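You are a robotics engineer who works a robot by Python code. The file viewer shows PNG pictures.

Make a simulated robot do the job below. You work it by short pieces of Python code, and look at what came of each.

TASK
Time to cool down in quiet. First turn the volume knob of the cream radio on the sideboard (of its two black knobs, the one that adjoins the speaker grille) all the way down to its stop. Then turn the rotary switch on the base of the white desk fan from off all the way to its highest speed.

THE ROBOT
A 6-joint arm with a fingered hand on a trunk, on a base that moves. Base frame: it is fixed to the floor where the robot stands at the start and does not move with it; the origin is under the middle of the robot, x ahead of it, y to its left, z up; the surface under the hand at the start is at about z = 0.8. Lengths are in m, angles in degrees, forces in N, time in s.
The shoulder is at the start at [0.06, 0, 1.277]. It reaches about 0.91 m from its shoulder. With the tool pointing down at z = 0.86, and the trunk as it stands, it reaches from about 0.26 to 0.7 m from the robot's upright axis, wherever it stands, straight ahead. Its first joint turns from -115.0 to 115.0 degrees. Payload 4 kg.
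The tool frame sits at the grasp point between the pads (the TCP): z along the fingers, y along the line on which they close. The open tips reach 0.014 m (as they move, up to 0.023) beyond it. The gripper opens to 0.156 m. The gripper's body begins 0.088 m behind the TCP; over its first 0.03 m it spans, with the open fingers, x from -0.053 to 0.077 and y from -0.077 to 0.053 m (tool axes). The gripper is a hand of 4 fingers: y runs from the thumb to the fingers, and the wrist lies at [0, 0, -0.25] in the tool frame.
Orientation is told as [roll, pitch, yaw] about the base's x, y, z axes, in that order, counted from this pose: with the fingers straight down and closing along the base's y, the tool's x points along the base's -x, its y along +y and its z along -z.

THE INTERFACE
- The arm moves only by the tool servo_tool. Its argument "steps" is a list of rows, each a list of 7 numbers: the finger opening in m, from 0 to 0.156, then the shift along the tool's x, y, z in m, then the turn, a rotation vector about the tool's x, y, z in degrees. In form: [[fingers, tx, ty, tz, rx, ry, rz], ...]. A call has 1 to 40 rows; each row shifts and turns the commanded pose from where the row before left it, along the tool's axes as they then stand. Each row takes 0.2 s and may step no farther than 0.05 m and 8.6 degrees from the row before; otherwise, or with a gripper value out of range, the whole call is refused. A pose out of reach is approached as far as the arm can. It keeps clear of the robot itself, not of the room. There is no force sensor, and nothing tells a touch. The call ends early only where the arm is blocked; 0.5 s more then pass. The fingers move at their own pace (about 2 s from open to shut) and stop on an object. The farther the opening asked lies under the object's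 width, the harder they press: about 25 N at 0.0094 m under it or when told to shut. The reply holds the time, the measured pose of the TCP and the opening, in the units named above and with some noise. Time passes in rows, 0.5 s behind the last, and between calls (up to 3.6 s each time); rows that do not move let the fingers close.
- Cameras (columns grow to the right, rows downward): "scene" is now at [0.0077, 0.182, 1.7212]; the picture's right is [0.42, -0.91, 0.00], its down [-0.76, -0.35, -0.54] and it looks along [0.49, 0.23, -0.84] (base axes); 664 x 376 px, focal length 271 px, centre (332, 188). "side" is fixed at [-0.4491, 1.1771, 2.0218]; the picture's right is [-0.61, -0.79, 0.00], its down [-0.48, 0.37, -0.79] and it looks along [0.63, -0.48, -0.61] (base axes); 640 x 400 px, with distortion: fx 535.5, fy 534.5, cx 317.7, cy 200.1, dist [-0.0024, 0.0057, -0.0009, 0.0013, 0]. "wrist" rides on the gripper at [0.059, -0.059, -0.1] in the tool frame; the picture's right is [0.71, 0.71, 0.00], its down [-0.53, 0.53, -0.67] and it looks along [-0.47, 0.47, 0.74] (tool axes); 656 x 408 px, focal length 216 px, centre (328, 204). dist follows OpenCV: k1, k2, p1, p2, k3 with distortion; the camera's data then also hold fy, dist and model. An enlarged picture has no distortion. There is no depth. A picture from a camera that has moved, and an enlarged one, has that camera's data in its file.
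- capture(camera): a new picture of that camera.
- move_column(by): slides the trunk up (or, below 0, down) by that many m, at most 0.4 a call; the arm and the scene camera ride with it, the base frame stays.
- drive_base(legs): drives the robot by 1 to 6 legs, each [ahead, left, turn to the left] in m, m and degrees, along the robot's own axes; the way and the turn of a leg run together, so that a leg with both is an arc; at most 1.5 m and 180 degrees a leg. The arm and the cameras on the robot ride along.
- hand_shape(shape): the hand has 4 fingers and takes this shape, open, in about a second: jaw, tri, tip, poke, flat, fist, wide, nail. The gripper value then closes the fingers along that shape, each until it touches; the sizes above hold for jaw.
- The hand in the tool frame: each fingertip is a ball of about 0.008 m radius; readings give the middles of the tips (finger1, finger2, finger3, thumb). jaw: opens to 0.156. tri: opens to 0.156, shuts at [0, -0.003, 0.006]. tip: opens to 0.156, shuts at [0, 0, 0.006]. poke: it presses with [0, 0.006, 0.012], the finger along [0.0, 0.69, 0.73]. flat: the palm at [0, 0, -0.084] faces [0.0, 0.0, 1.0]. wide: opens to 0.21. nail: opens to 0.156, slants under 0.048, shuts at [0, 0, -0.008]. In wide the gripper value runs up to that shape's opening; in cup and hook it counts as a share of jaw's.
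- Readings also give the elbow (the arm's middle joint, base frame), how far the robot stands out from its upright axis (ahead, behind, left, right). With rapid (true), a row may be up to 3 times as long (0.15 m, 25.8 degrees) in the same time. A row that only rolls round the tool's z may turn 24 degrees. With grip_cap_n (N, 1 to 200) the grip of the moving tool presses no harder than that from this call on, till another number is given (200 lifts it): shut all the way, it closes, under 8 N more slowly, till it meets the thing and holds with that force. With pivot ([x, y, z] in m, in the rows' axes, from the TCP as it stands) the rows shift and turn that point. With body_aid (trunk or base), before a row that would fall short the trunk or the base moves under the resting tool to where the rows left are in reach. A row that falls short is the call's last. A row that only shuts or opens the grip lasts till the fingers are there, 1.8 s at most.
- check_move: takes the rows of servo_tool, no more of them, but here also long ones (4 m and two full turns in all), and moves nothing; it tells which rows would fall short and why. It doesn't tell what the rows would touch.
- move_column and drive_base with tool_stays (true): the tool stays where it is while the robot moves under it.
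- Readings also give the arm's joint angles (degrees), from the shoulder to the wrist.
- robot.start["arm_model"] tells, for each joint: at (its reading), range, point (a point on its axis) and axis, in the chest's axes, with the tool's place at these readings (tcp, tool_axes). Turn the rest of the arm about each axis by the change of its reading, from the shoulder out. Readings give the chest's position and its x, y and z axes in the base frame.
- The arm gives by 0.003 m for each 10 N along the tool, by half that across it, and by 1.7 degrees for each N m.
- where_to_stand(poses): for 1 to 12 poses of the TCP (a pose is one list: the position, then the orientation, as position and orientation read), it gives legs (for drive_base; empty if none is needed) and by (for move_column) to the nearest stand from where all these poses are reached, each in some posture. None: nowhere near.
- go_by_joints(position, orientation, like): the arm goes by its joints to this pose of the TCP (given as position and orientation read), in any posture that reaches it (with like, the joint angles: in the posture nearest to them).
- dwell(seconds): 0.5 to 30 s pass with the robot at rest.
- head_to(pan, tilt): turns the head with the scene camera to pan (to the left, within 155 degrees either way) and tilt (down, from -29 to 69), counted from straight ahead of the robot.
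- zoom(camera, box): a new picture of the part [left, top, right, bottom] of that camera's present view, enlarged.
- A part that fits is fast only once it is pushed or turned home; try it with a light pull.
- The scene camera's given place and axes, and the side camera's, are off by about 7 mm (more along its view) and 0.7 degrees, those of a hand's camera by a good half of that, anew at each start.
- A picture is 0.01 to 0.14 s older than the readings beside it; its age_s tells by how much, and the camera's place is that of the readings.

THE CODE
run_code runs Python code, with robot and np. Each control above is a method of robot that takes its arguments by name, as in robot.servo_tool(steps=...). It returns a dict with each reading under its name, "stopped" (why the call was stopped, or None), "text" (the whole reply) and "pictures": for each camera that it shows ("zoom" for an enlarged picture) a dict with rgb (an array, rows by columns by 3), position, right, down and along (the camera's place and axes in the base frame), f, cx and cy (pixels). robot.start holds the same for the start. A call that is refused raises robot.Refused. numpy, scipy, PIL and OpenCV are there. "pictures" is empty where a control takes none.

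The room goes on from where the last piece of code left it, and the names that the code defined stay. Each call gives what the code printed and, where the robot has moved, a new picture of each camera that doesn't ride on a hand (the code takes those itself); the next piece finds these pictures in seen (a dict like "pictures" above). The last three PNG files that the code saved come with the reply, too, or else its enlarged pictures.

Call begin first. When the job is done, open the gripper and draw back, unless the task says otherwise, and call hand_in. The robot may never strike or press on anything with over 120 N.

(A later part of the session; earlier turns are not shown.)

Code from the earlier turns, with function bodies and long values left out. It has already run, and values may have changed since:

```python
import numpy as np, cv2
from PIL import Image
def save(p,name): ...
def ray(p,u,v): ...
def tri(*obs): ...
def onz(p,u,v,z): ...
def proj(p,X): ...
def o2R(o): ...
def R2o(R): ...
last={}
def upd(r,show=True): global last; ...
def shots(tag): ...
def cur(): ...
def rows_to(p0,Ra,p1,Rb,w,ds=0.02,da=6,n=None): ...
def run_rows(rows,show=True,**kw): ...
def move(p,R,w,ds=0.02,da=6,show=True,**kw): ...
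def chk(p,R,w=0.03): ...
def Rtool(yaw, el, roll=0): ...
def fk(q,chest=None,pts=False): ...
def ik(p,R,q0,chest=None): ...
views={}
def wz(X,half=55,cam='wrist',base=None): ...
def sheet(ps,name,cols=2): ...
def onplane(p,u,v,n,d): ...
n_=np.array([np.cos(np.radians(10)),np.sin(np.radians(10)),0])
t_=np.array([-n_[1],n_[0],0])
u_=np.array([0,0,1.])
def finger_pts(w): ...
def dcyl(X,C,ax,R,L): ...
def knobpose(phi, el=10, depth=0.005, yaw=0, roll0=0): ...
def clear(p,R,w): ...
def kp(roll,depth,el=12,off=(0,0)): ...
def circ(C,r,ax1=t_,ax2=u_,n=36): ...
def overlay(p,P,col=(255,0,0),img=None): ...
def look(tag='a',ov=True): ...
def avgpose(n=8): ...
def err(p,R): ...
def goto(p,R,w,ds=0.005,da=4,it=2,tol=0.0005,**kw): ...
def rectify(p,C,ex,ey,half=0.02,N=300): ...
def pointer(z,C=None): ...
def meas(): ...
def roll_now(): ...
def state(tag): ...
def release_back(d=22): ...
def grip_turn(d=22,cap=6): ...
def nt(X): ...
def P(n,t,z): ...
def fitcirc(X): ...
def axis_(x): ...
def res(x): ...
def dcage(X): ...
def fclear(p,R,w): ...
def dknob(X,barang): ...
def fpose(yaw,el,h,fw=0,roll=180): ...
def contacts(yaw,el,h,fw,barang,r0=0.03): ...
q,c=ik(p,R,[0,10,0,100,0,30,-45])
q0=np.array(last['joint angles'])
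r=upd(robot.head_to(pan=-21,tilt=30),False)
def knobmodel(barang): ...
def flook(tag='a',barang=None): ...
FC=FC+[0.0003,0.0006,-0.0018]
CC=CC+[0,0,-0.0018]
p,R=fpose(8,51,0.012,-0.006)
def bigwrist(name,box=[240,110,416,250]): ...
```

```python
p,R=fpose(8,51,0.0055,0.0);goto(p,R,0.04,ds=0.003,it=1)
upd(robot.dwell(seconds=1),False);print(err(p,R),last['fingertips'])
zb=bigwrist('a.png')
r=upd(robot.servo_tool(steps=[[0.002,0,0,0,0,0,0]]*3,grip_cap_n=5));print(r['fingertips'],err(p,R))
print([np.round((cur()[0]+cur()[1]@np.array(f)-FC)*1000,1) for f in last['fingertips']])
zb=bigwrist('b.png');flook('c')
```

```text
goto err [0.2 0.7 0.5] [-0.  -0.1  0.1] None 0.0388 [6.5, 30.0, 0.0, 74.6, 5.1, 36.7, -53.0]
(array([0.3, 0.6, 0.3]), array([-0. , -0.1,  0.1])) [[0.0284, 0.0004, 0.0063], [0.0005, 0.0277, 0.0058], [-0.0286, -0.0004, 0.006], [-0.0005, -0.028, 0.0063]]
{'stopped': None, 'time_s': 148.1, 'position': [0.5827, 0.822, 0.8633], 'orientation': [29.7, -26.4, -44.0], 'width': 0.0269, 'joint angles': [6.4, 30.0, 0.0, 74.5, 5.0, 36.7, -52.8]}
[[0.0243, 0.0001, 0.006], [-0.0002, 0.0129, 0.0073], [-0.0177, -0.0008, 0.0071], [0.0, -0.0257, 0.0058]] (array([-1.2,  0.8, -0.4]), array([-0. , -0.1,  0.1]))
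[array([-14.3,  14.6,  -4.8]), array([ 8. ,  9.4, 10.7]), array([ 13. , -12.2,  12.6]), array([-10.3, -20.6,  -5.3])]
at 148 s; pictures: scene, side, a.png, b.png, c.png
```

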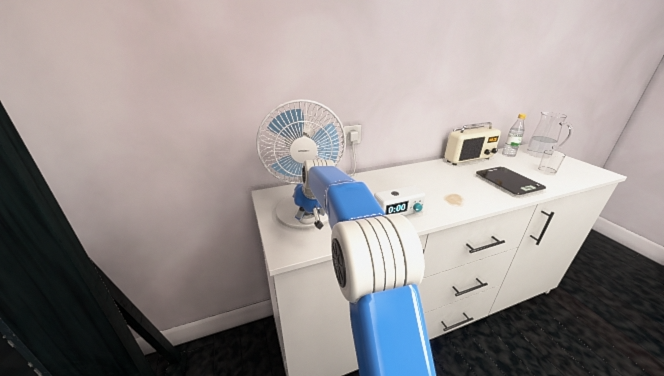

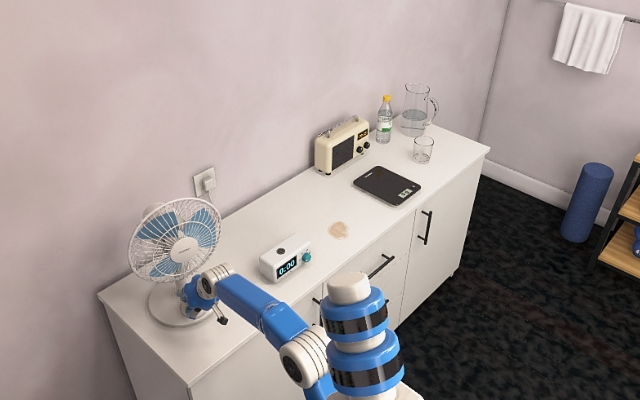

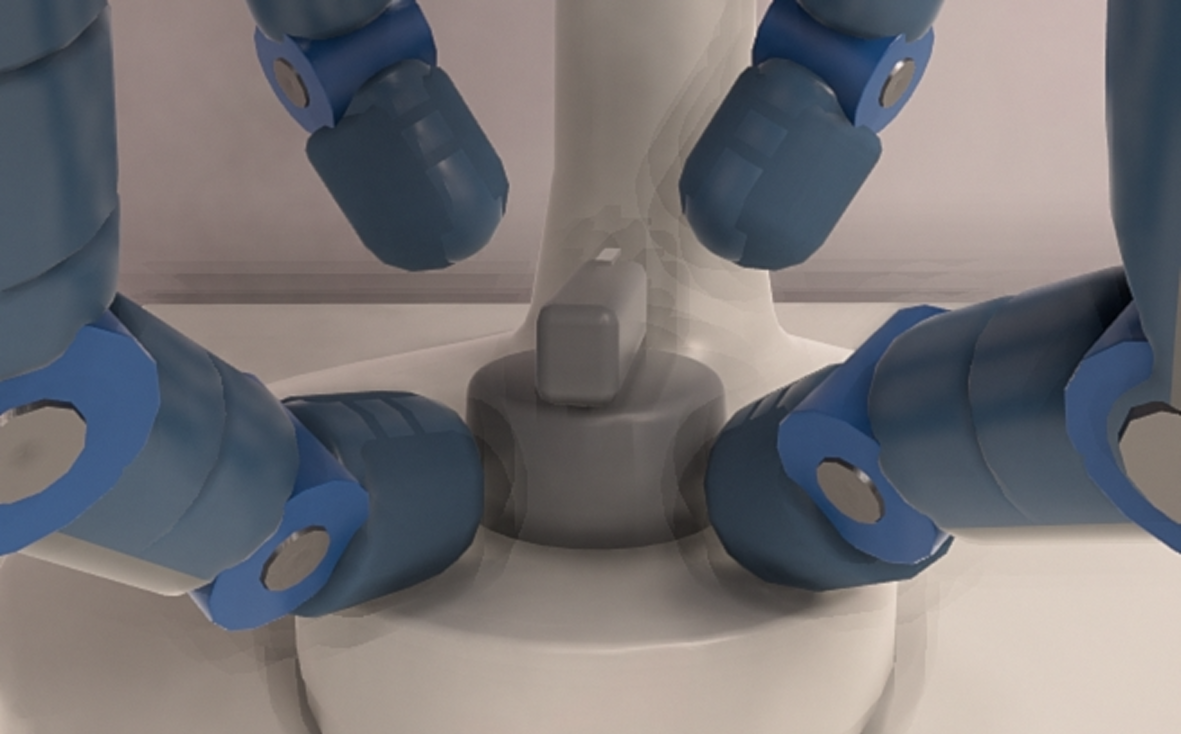

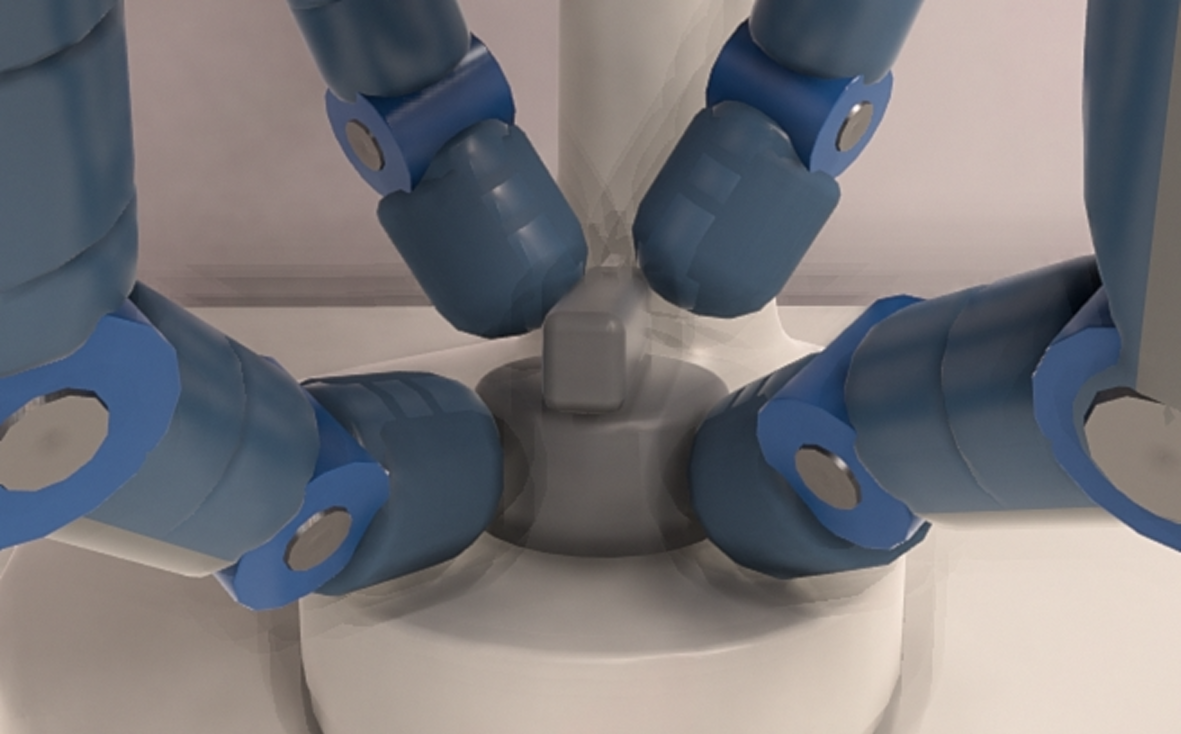

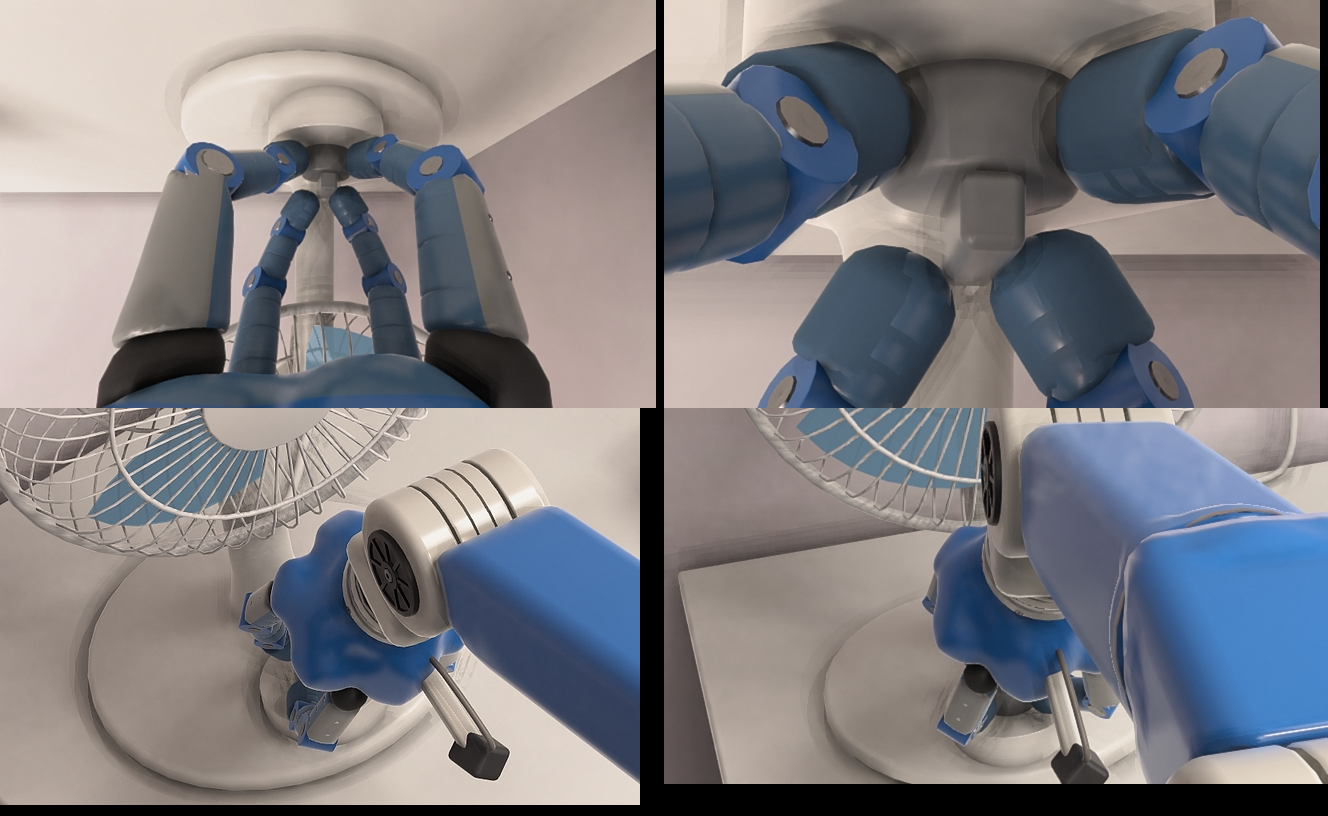

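```python
def swing(deg,w,step=3,**kw):
    p,R=cur();n=int(np.ceil(abs(deg)/step));rv=R.T@np.array([0,0,deg/n])
    r=upd(robot.servo_tool(steps=[[w,0,0,0,*map(float,rv)]]*n,pivot=[0,0,0.006],**kw),False)
    p,R=cur();z=R[:,2]
    print('yaw',round(np.degrees(np.arctan2(z[1],z[0])),1),'el',round(np.degrees(np.arcsin(-z[2])),1),'centre',np.round((p+z*0.006-FC)*1000,1),r['stopped'],r['joint angles'])
    print([np.round((p+R@np.array(f)-FC)*1000,1) for f in last['fingertips']],fclear(p,R,0.027))
    return r
swing(-18,0.002,grip_cap_n=8)
zb=bigwrist('a.png');flook('b')
```

```text
yaw -9.3 el 51.3 centre [ 1.4 -0.3  6.1] None [1.3, 31.3, 0.0, 72.5, -17.3, 40.3, -16.9]
[array([-7.7, 19.9, -2.1]), array([ 9.4,  8.8, 11.4]), array([  7.2, -13.7,  12.2]), array([-14.2, -14.9,  -4. ])] [  9.   19.6 127.3   1.5  23.9  39.5]
at 150 s; pictures: scene, side, a.png, b.png
```

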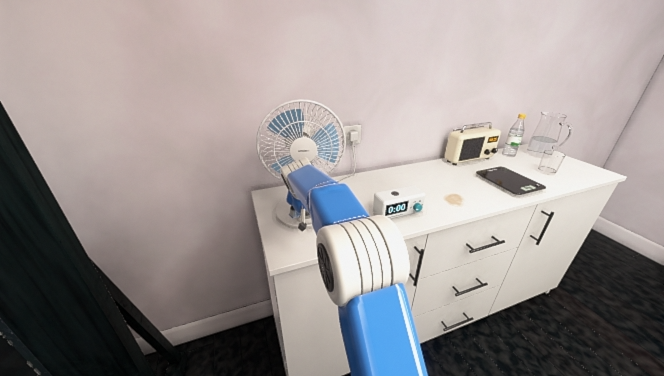

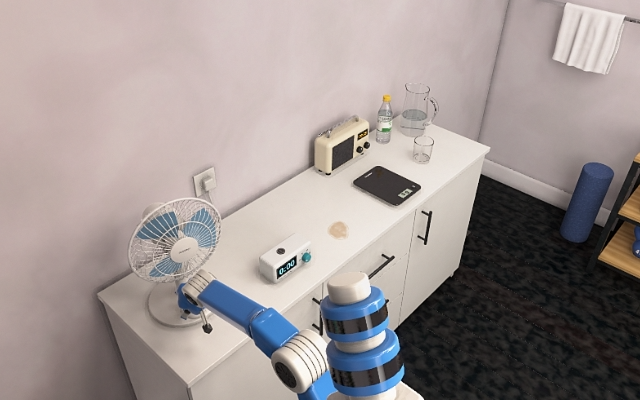

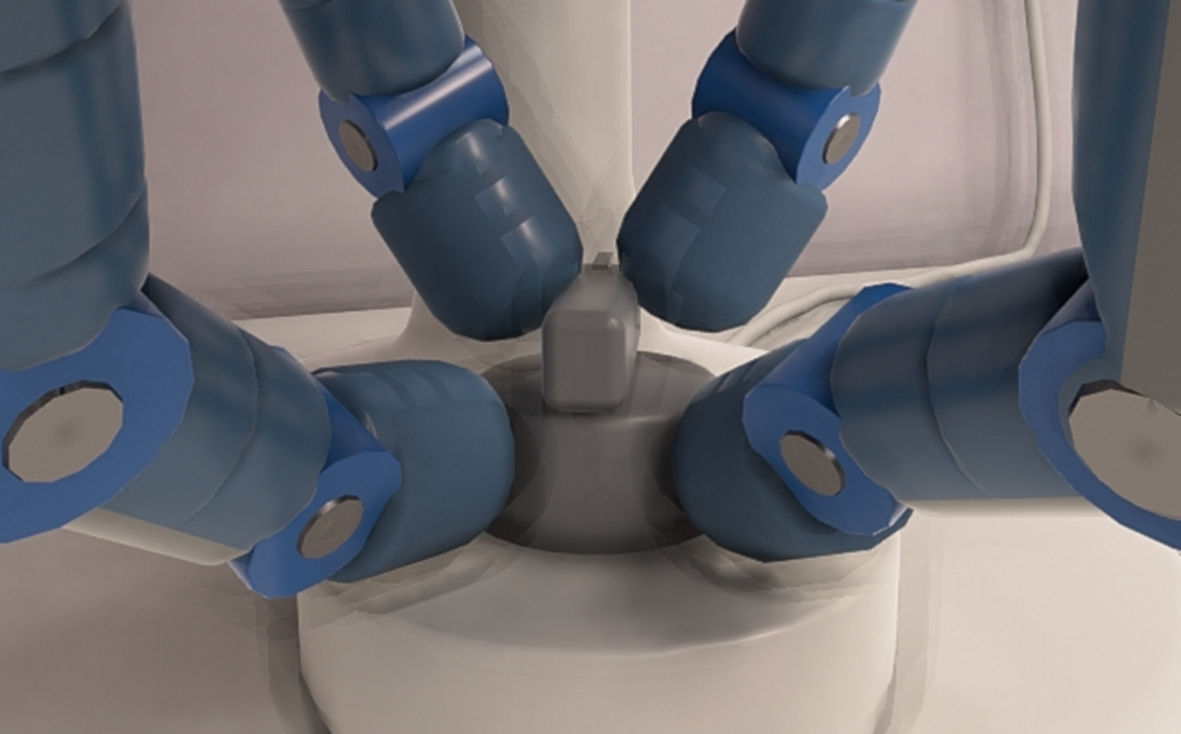

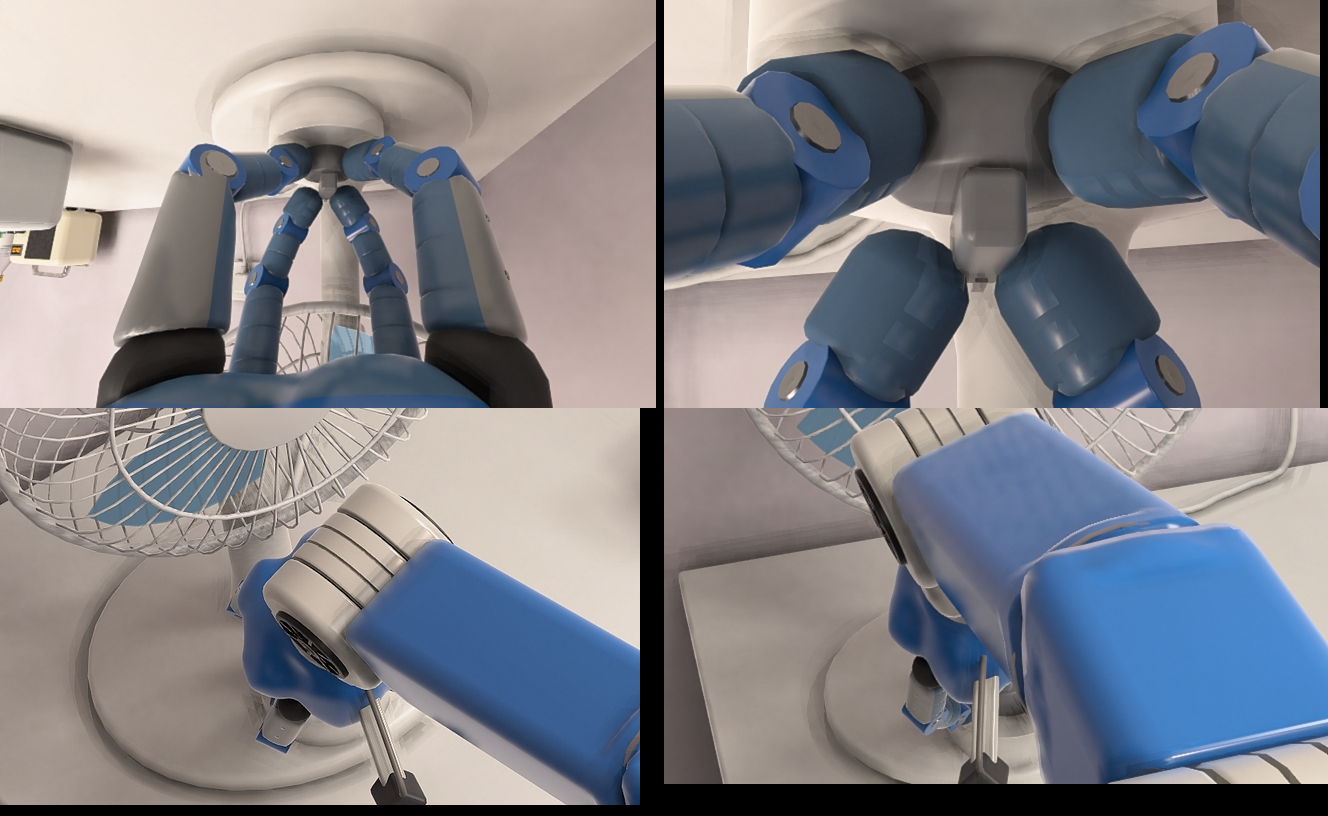

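```python
def tilt(deg,w,n=2,**kw):
    # + = steeper
    p,R=cur();z=R[:,2];left=np.cross(u_,z);left/=np.linalg.norm(left);rv=R.T@left*deg/n
    return upd(robot.servo_tool(steps=[[w,0,0,0,*map(float,rv)]]*n,pivot=[0,0,0.006],**kw),False)
tilt(-3,0.002)
swing(-21,0.002)
zb=bigwrist('a.png');flook('b')
```

```text
yaw -30.5 el 48.2 centre [-0.4 -0.3  5.5] None [-4.7, 36.4, 0.0, 65.9, -36.8, 51.7, 17.0]
[array([-1.2, 21.5, -3.4]), array([10. ,  4.6, 12. ]), array([  0.8, -13.6,  13.4]), array([-18. ,  -7.9,  -5.7])] [  4.5  20.4 125.4   0.2  16.9  38.2]
at 153 s; pictures: scene, side, a.png, b.png
```

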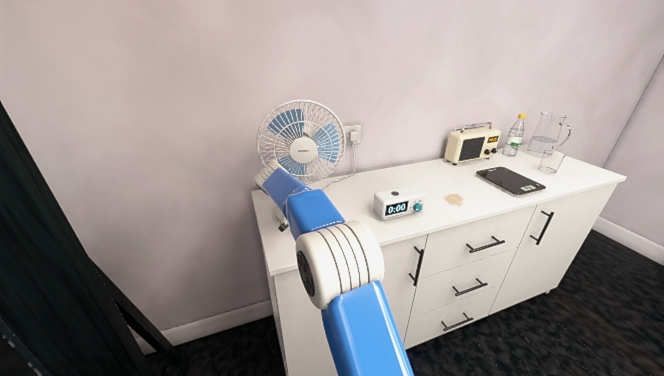

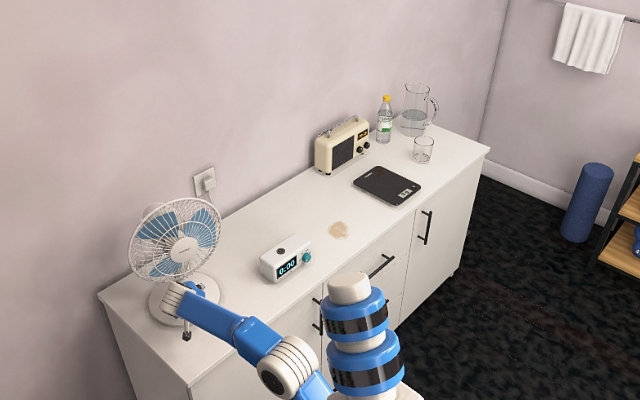

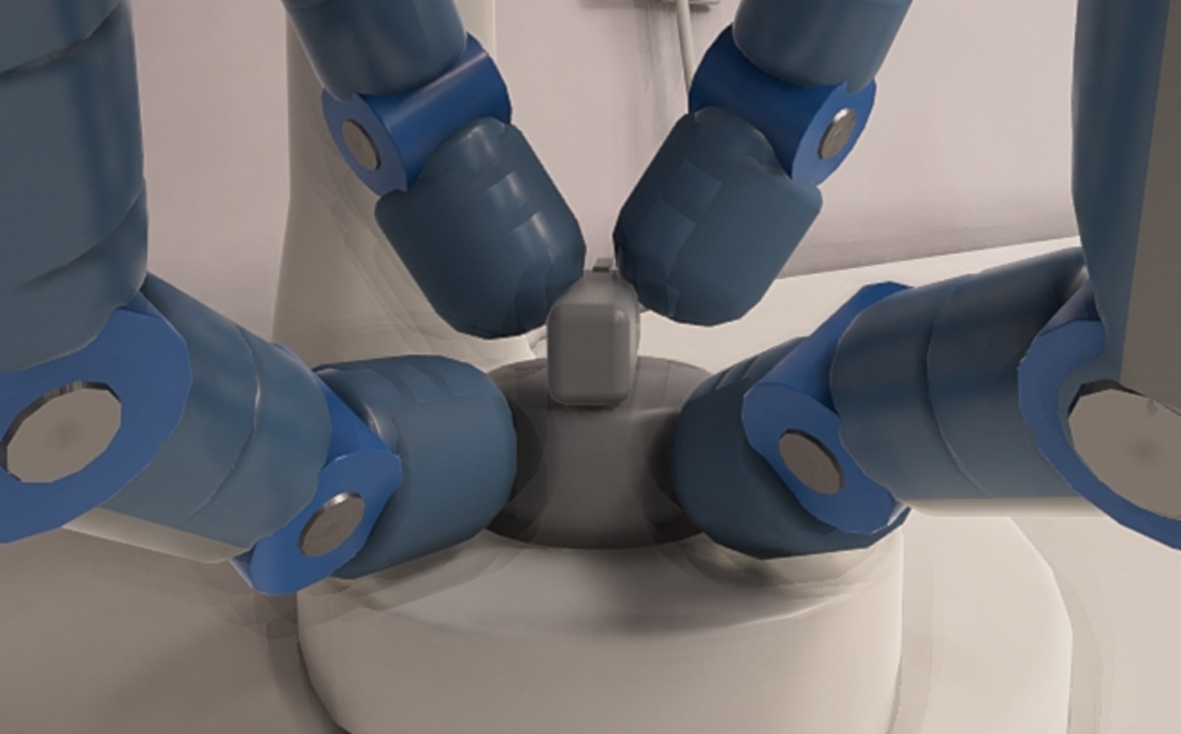

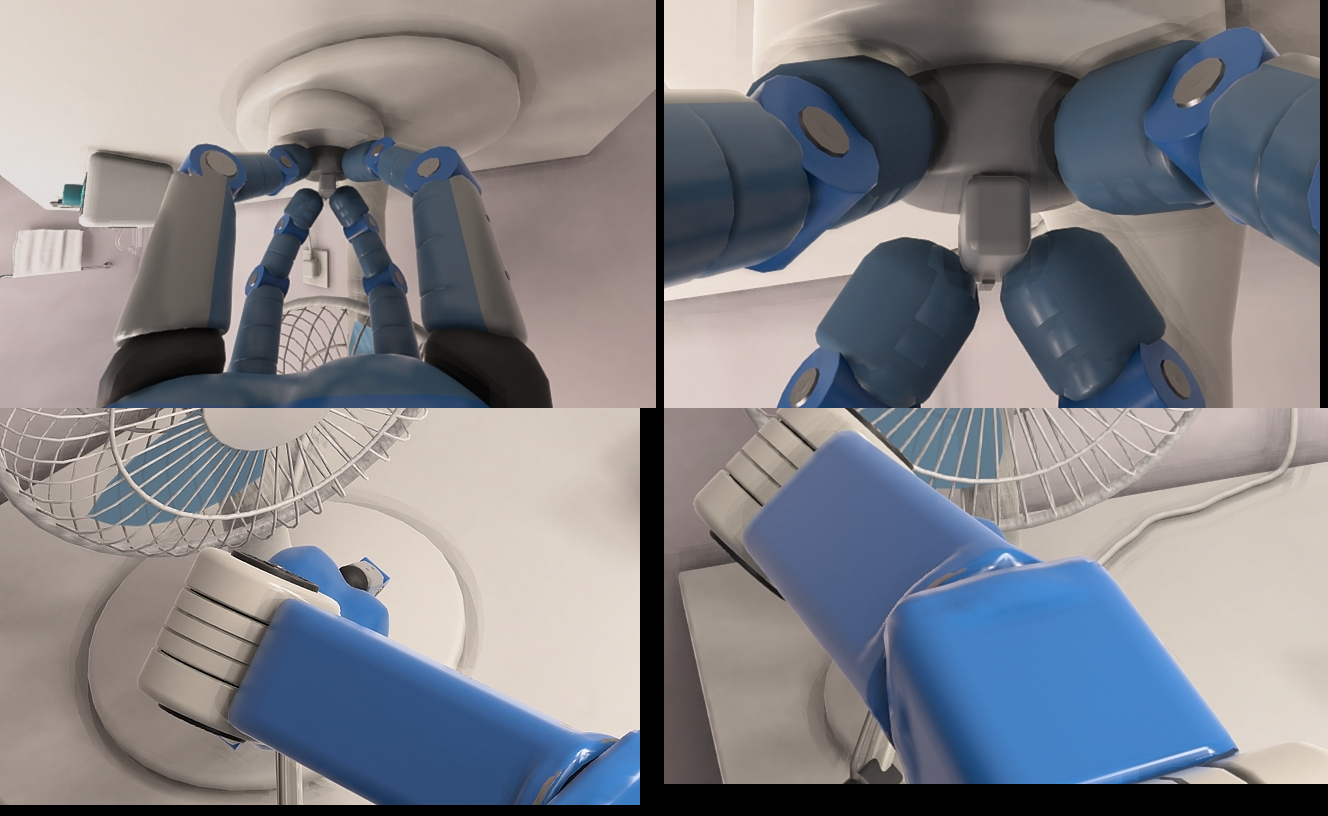

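```python
upd(robot.servo_tool(steps=[[0.038,0,0,0,0,0,0]]*4),False)
zb=bigwrist('a.png')
p,R=fpose(-30,48,0.012,-0.022);move(p,R,0.038,ds=0.005)
p,R=fpose(-5,48,0.025,-0.06);move(p,R,0.06,ds=0.01,da=4)
flook('b')
zb=bigwrist('c.png')
```

```text
{'stopped': None, 'time_s': 157.0, 'position': [0.5617, 0.8346, 0.8691], 'orientation': [32.4, -28.4, -83.6], 'width': 0.037, 'joint angles': [-6.2, 32.4, 0.0, 71.4, -38.5, 51.2, 19.2]}
{'stopped': None, 'time_s': 158.8, 'position': [0.5222, 0.8295, 0.8817], 'orientation': [32.5, -28.5, -58.2], 'width': 0.059, 'joint angles': [0.7, 16.7, 0.0, 92.2, -18.2, 31.0, -19.0]}
at 159 s; pictures: scene, side, a.png, b.png, c.png
```

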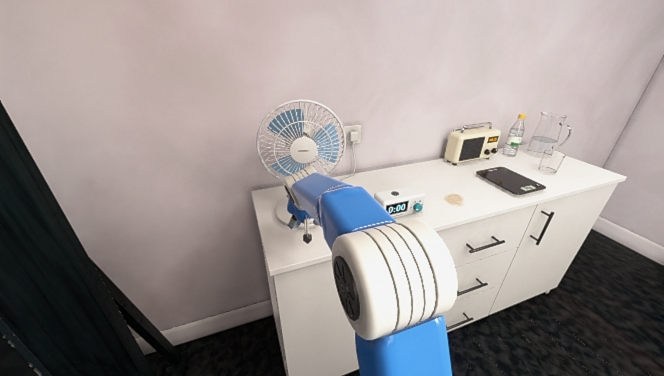

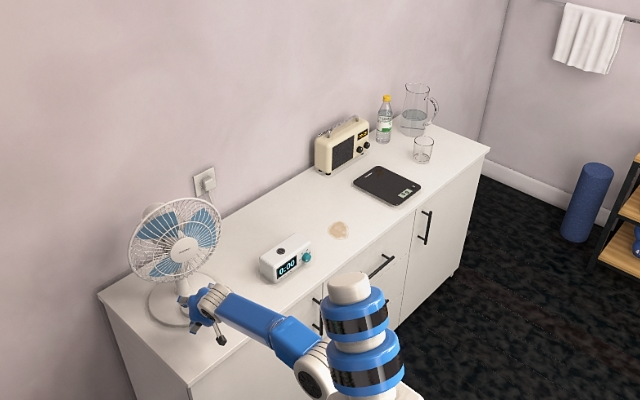

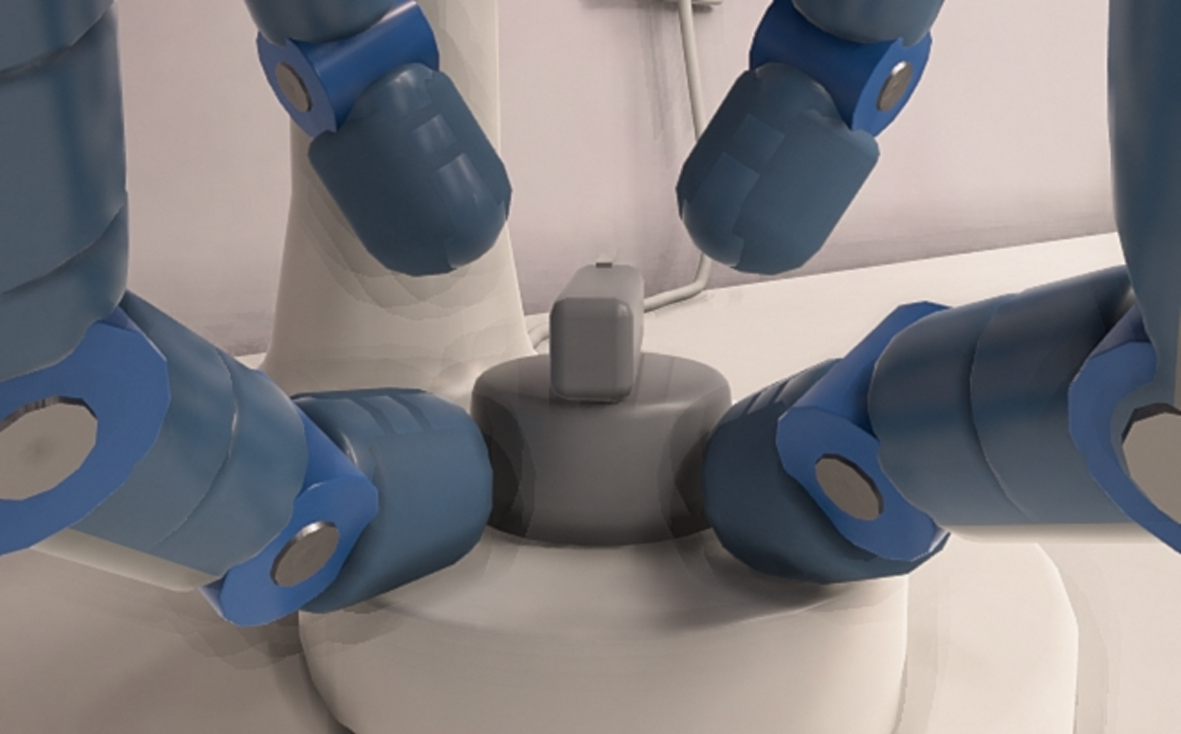

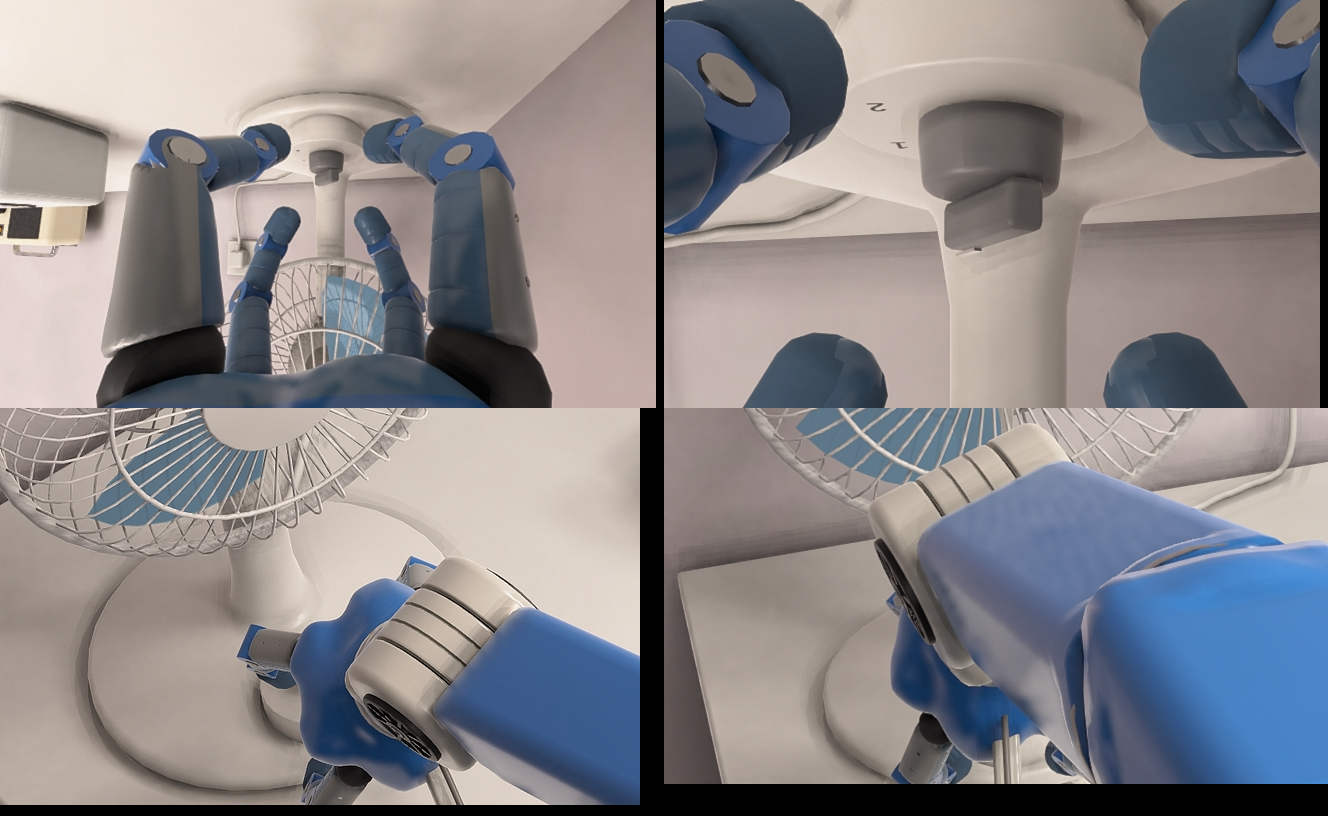

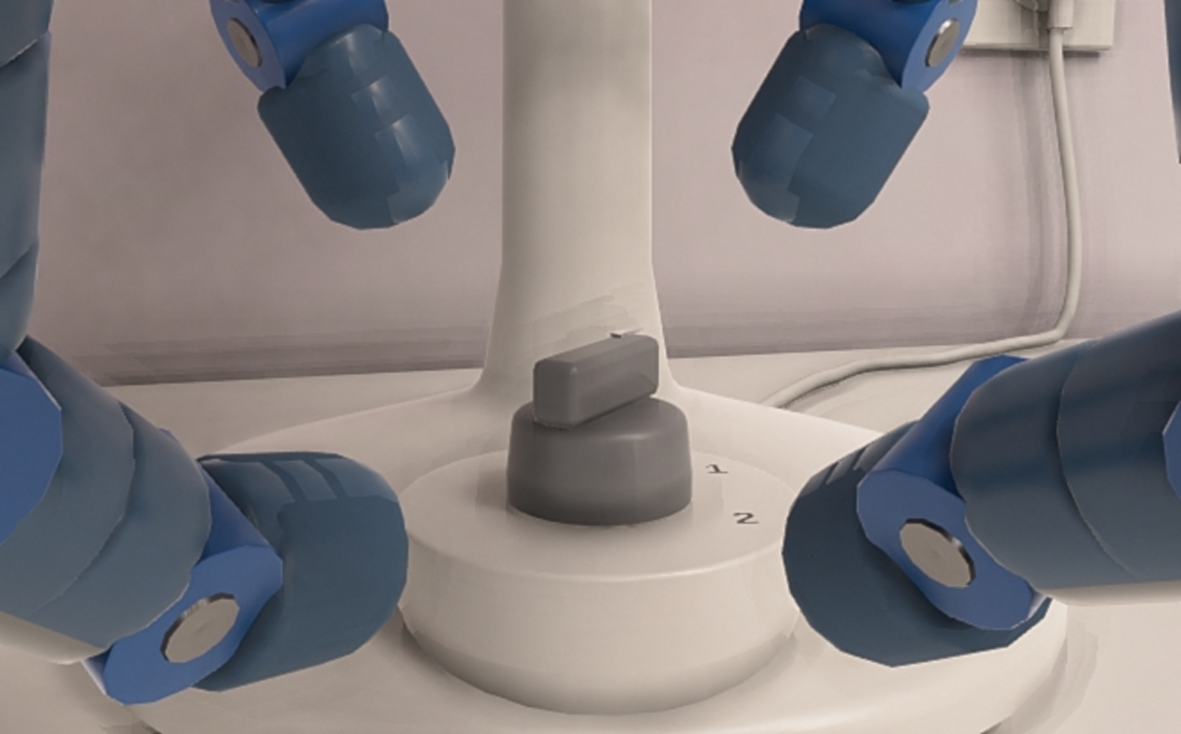

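```python
for yaw in [27,15,0]:
    for h,fw in [(0.0055,0),(0.0055,0.002),(0.0045,0.002)]:
        print(yaw,h,fw,contacts(yaw,50,h,fw,-33,r0=0.026),fclear(*fpose(yaw,50,h,fw),0.04)[[0,1,4]])
```

```text
27 0.0055 0 ['cyl r25.2 z-6.0 nz0.00', 'bar r14.0 z11.9 nz0.19', 'bar r22.0 z15.5 nz0.71', 'cyl r25.2 z-6.0 nz0.00'] [ 2.  18.3 15. ]
27 0.0055 0.002 ['cyl r26.0 z-6.3 nz0.00', 'bar r12.0 z11.0 nz0.06', 'bar r21.4 z15.2 nz0.66', 'cyl r26.0 z-6.3 nz0.00'] [ 0.9 16.5 13. ]
27 0.0045 0.002 ['cyl r26.0 z-7.3 nz0.00', 'bar r12.0 z10.0 nz0.00', 'bar r22.0 z14.5 nz0.56', 'cyl r26.0 z-7.3 nz0.00'] [ 1.6 16.9 13. ]
15 0.0055 0 ['cyl r25.2 z-6.0 nz0.00', 'bar r13.2 z11.5 nz0.14', 'bar r22.0 z15.5 nz0.70', 'cyl r25.2 z-6.0 nz0.00'] [ 6.7 22.3 20.4]
15 0.0055 0.002 ['cyl r26.0 z-6.3 nz0.00', 'bar r11.6 z10.8 nz0.04', 'bar r21.0 z15.0 nz0.64', 'cyl r26.0 z-6.3 nz0.00'] [ 5.5 20.4 18.4]
15 0.0045 0.002 ['cyl r26.0 z-7.3 nz0.00', 'bar r11.6 z9.8 nz0.00', 'bar r21.6 z14.3 nz0.54', 'cyl r26.0 z-7.3 nz0.00'] [ 6.2 20.8 18.4]
0 0.0055 0 ['cyl r25.2 z-6.0 nz0.00', 'bar r13.0 z11.4 nz0.13', 'bar r22.4 z15.7 nz0.73', 'cyl r25.2 z-6.0 nz0.00'] [13.3 24.1 26.7]
0 0.0055 0.002 ['cyl r26.0 z-6.3 nz0.00', 'bar r11.8 z10.9 nz0.05', 'bar r21.4 z15.2 nz0.67', 'cyl r26.0 z-6.3 nz0.00'] [11.9 22.2 24.8]
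0 0.0045 0.002 ['cyl r26.0 z-7.3 nz0.00', 'bar r11.8 z9.9 nz0.00', 'bar r22.2 z14.6 nz0.57', 'cyl r26.0 z-7.3 nz0.00'] [12.6 22.6 24.8]
at 159 s; pictures: none, as the robot has not moved
```

```python
p,R=fpose(25,49.5,0.014,-0.04);move(p,R,0.04,ds=0.01,da=4)
p,R=fpose(25,49.5,0.009,-0.008);move(p,R,0.04,ds=0.005)
p,R=fpose(25,49.5,0.0055,0.0005);goto(p,R,0.04,ds=0.003,it=1)
upd(robot.dwell(seconds=1),False);print(err(p,R),last['fingertips'])
zb=bigwrist('a.png')
r=upd(robot.servo_tool(steps=[[0.002,0,0,0,0,0,0]]*3,grip_cap_n=6));print(r['fingertips'],err(p,R))
print([np.round((cur()[0]+cur()[1]@np.array(f)-FC)*1000,1) for f in last['fingertips']])
zb=bigwrist('b.png');flook('c')
```

```text
{'stopped': None, 'time_s': 160.8, 'position': [0.5456, 0.8041, 0.8714], 'orientation': [31.1, -27.1, -27.8], 'width': 0.0395, 'joint angles': [13.7, 24.4, 0.0, 82.2, 29.0, 40.5, -90.4]}
{'stopped': None, 'time_s': 162.8, 'position': [0.575, 0.8188, 0.8672], 'orientation': [31.3, -27.4, -28.0], 'width': 0.0395, 'joint angles': [11.9, 29.9, 0.0, 75.0, 26.9, 40.9, -87.1]}
goto err [ 0.4 -0.   0.5] [-0.  -0.4  0. ] None 0.0403 [11.7, 31.9, 0.0, 72.4, 26.5, 42.0, -86.7]
(array([ 0.4, -0.4,  0.2]), array([ 0.1, -0.4,  0. ])) [[0.028, 0.0001, 0.0057], [0.0004, 0.0282, 0.006], [-0.0281, -0.0005, 0.0048], [-0.0004, -0.0267, 0.0057]]
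{'stopped': None, 'time_s': 167.0, 'position': [0.5825, 0.821, 0.8614], 'orientation': [31.0, -26.9, -27.4], 'width': 0.0279, 'joint angles': [11.7, 31.9, 0.0, 72.4, 26.5, 41.9, -86.7]}
[[0.0231, 0.0002, 0.0067], [0.0001, 0.0132, 0.0069], [-0.0225, -0.0002, 0.006], [-0.0005, -0.0238, 0.0066]] (array([-0.3,  0.8,  1.4]), array([ 0. , -0.5,  0. ]))
[array([-17. ,   9.4,  -6.8]), array([ 3.8, 11.3,  9.4]), array([18.6, -9.9, 14.2]), array([ -2.9, -21.2,  -7.1])]
at 167 s; pictures: scene, side, a.png, b.png, c.png
```

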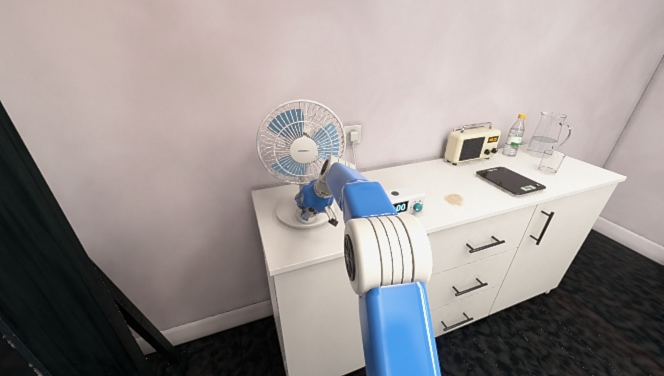

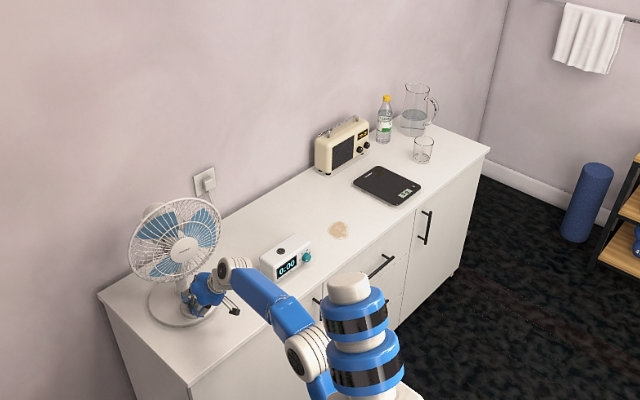

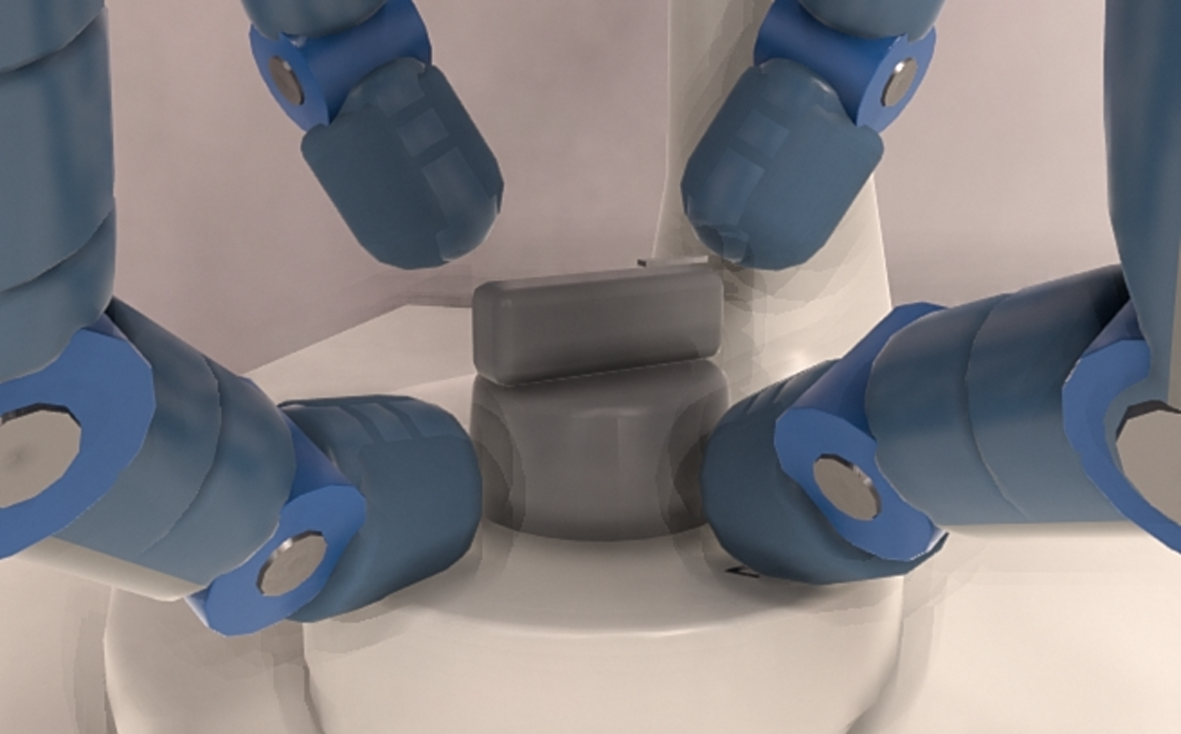

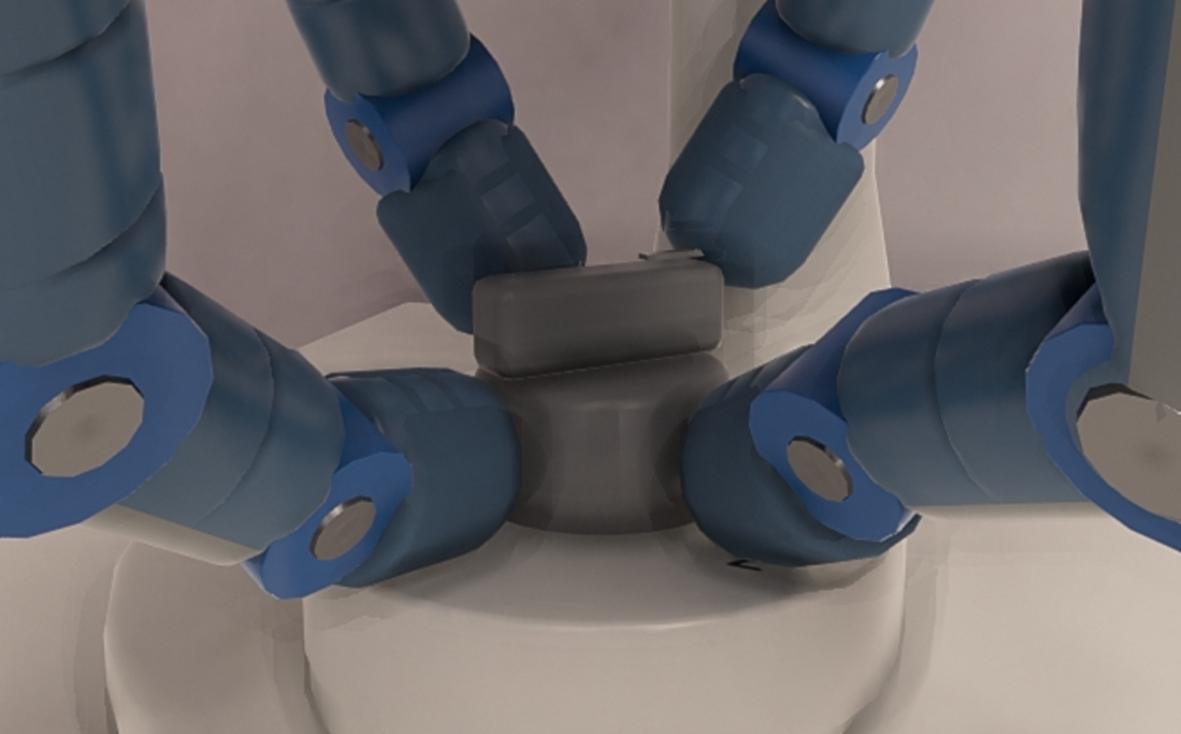

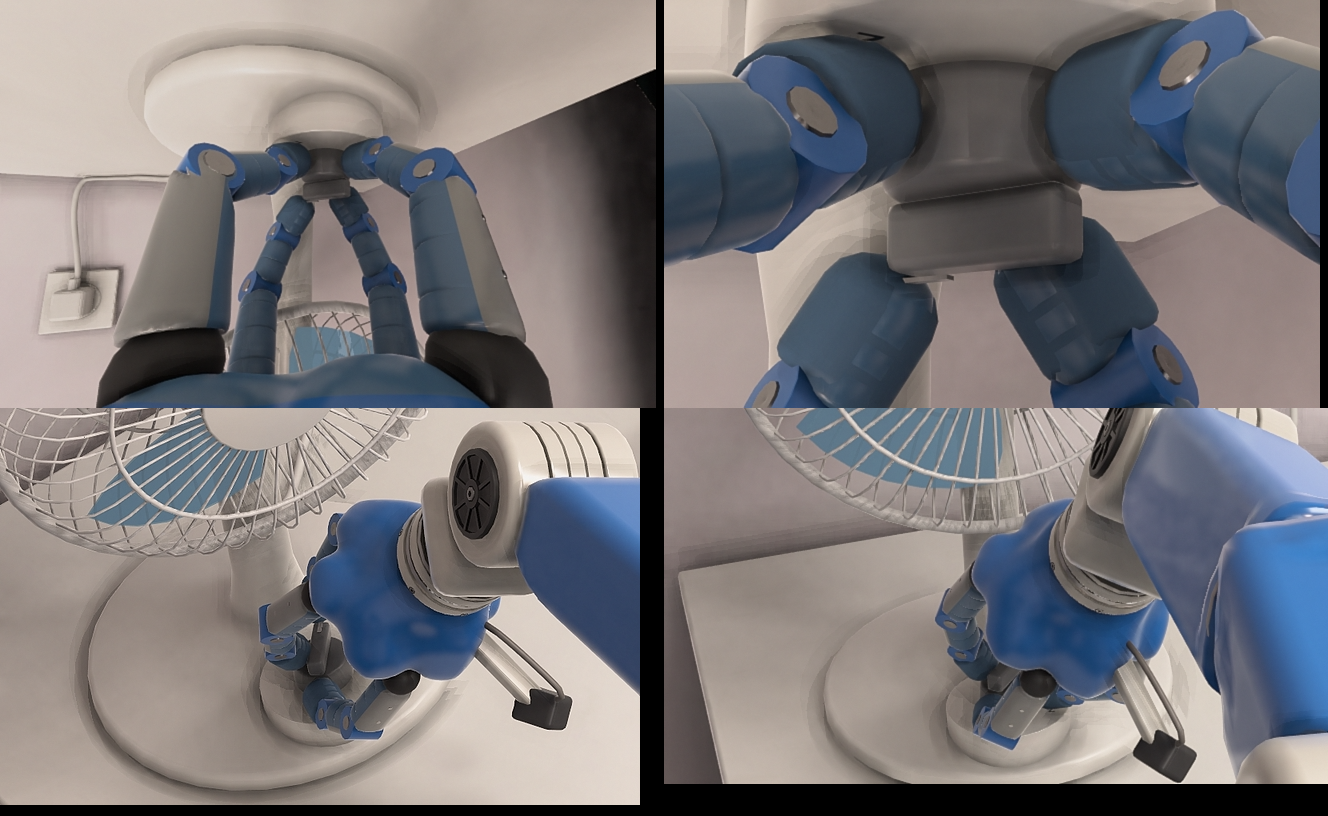

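```python
swing(-27,0.002,grip_cap_n=8)
zb=bigwrist('a.png');flook('b')
```

```text
yaw -1.5 el 49.9 centre [-0.2 -0.4  4.3] None [3.6, 29.2, 0.0, 76.5, -8.5, 34.7, -31.8]
[array([-11.6,  16.5,  -6.6]), array([7.1, 8.7, 9.5]), array([ 11.4, -16.8,  14.4]), array([-12.3, -16.5,  -6.2])] [ 15.7  25.  132.8  -0.6  28.2  37.4]
at 174 s; pictures: scene, side, a.png, b.png
```

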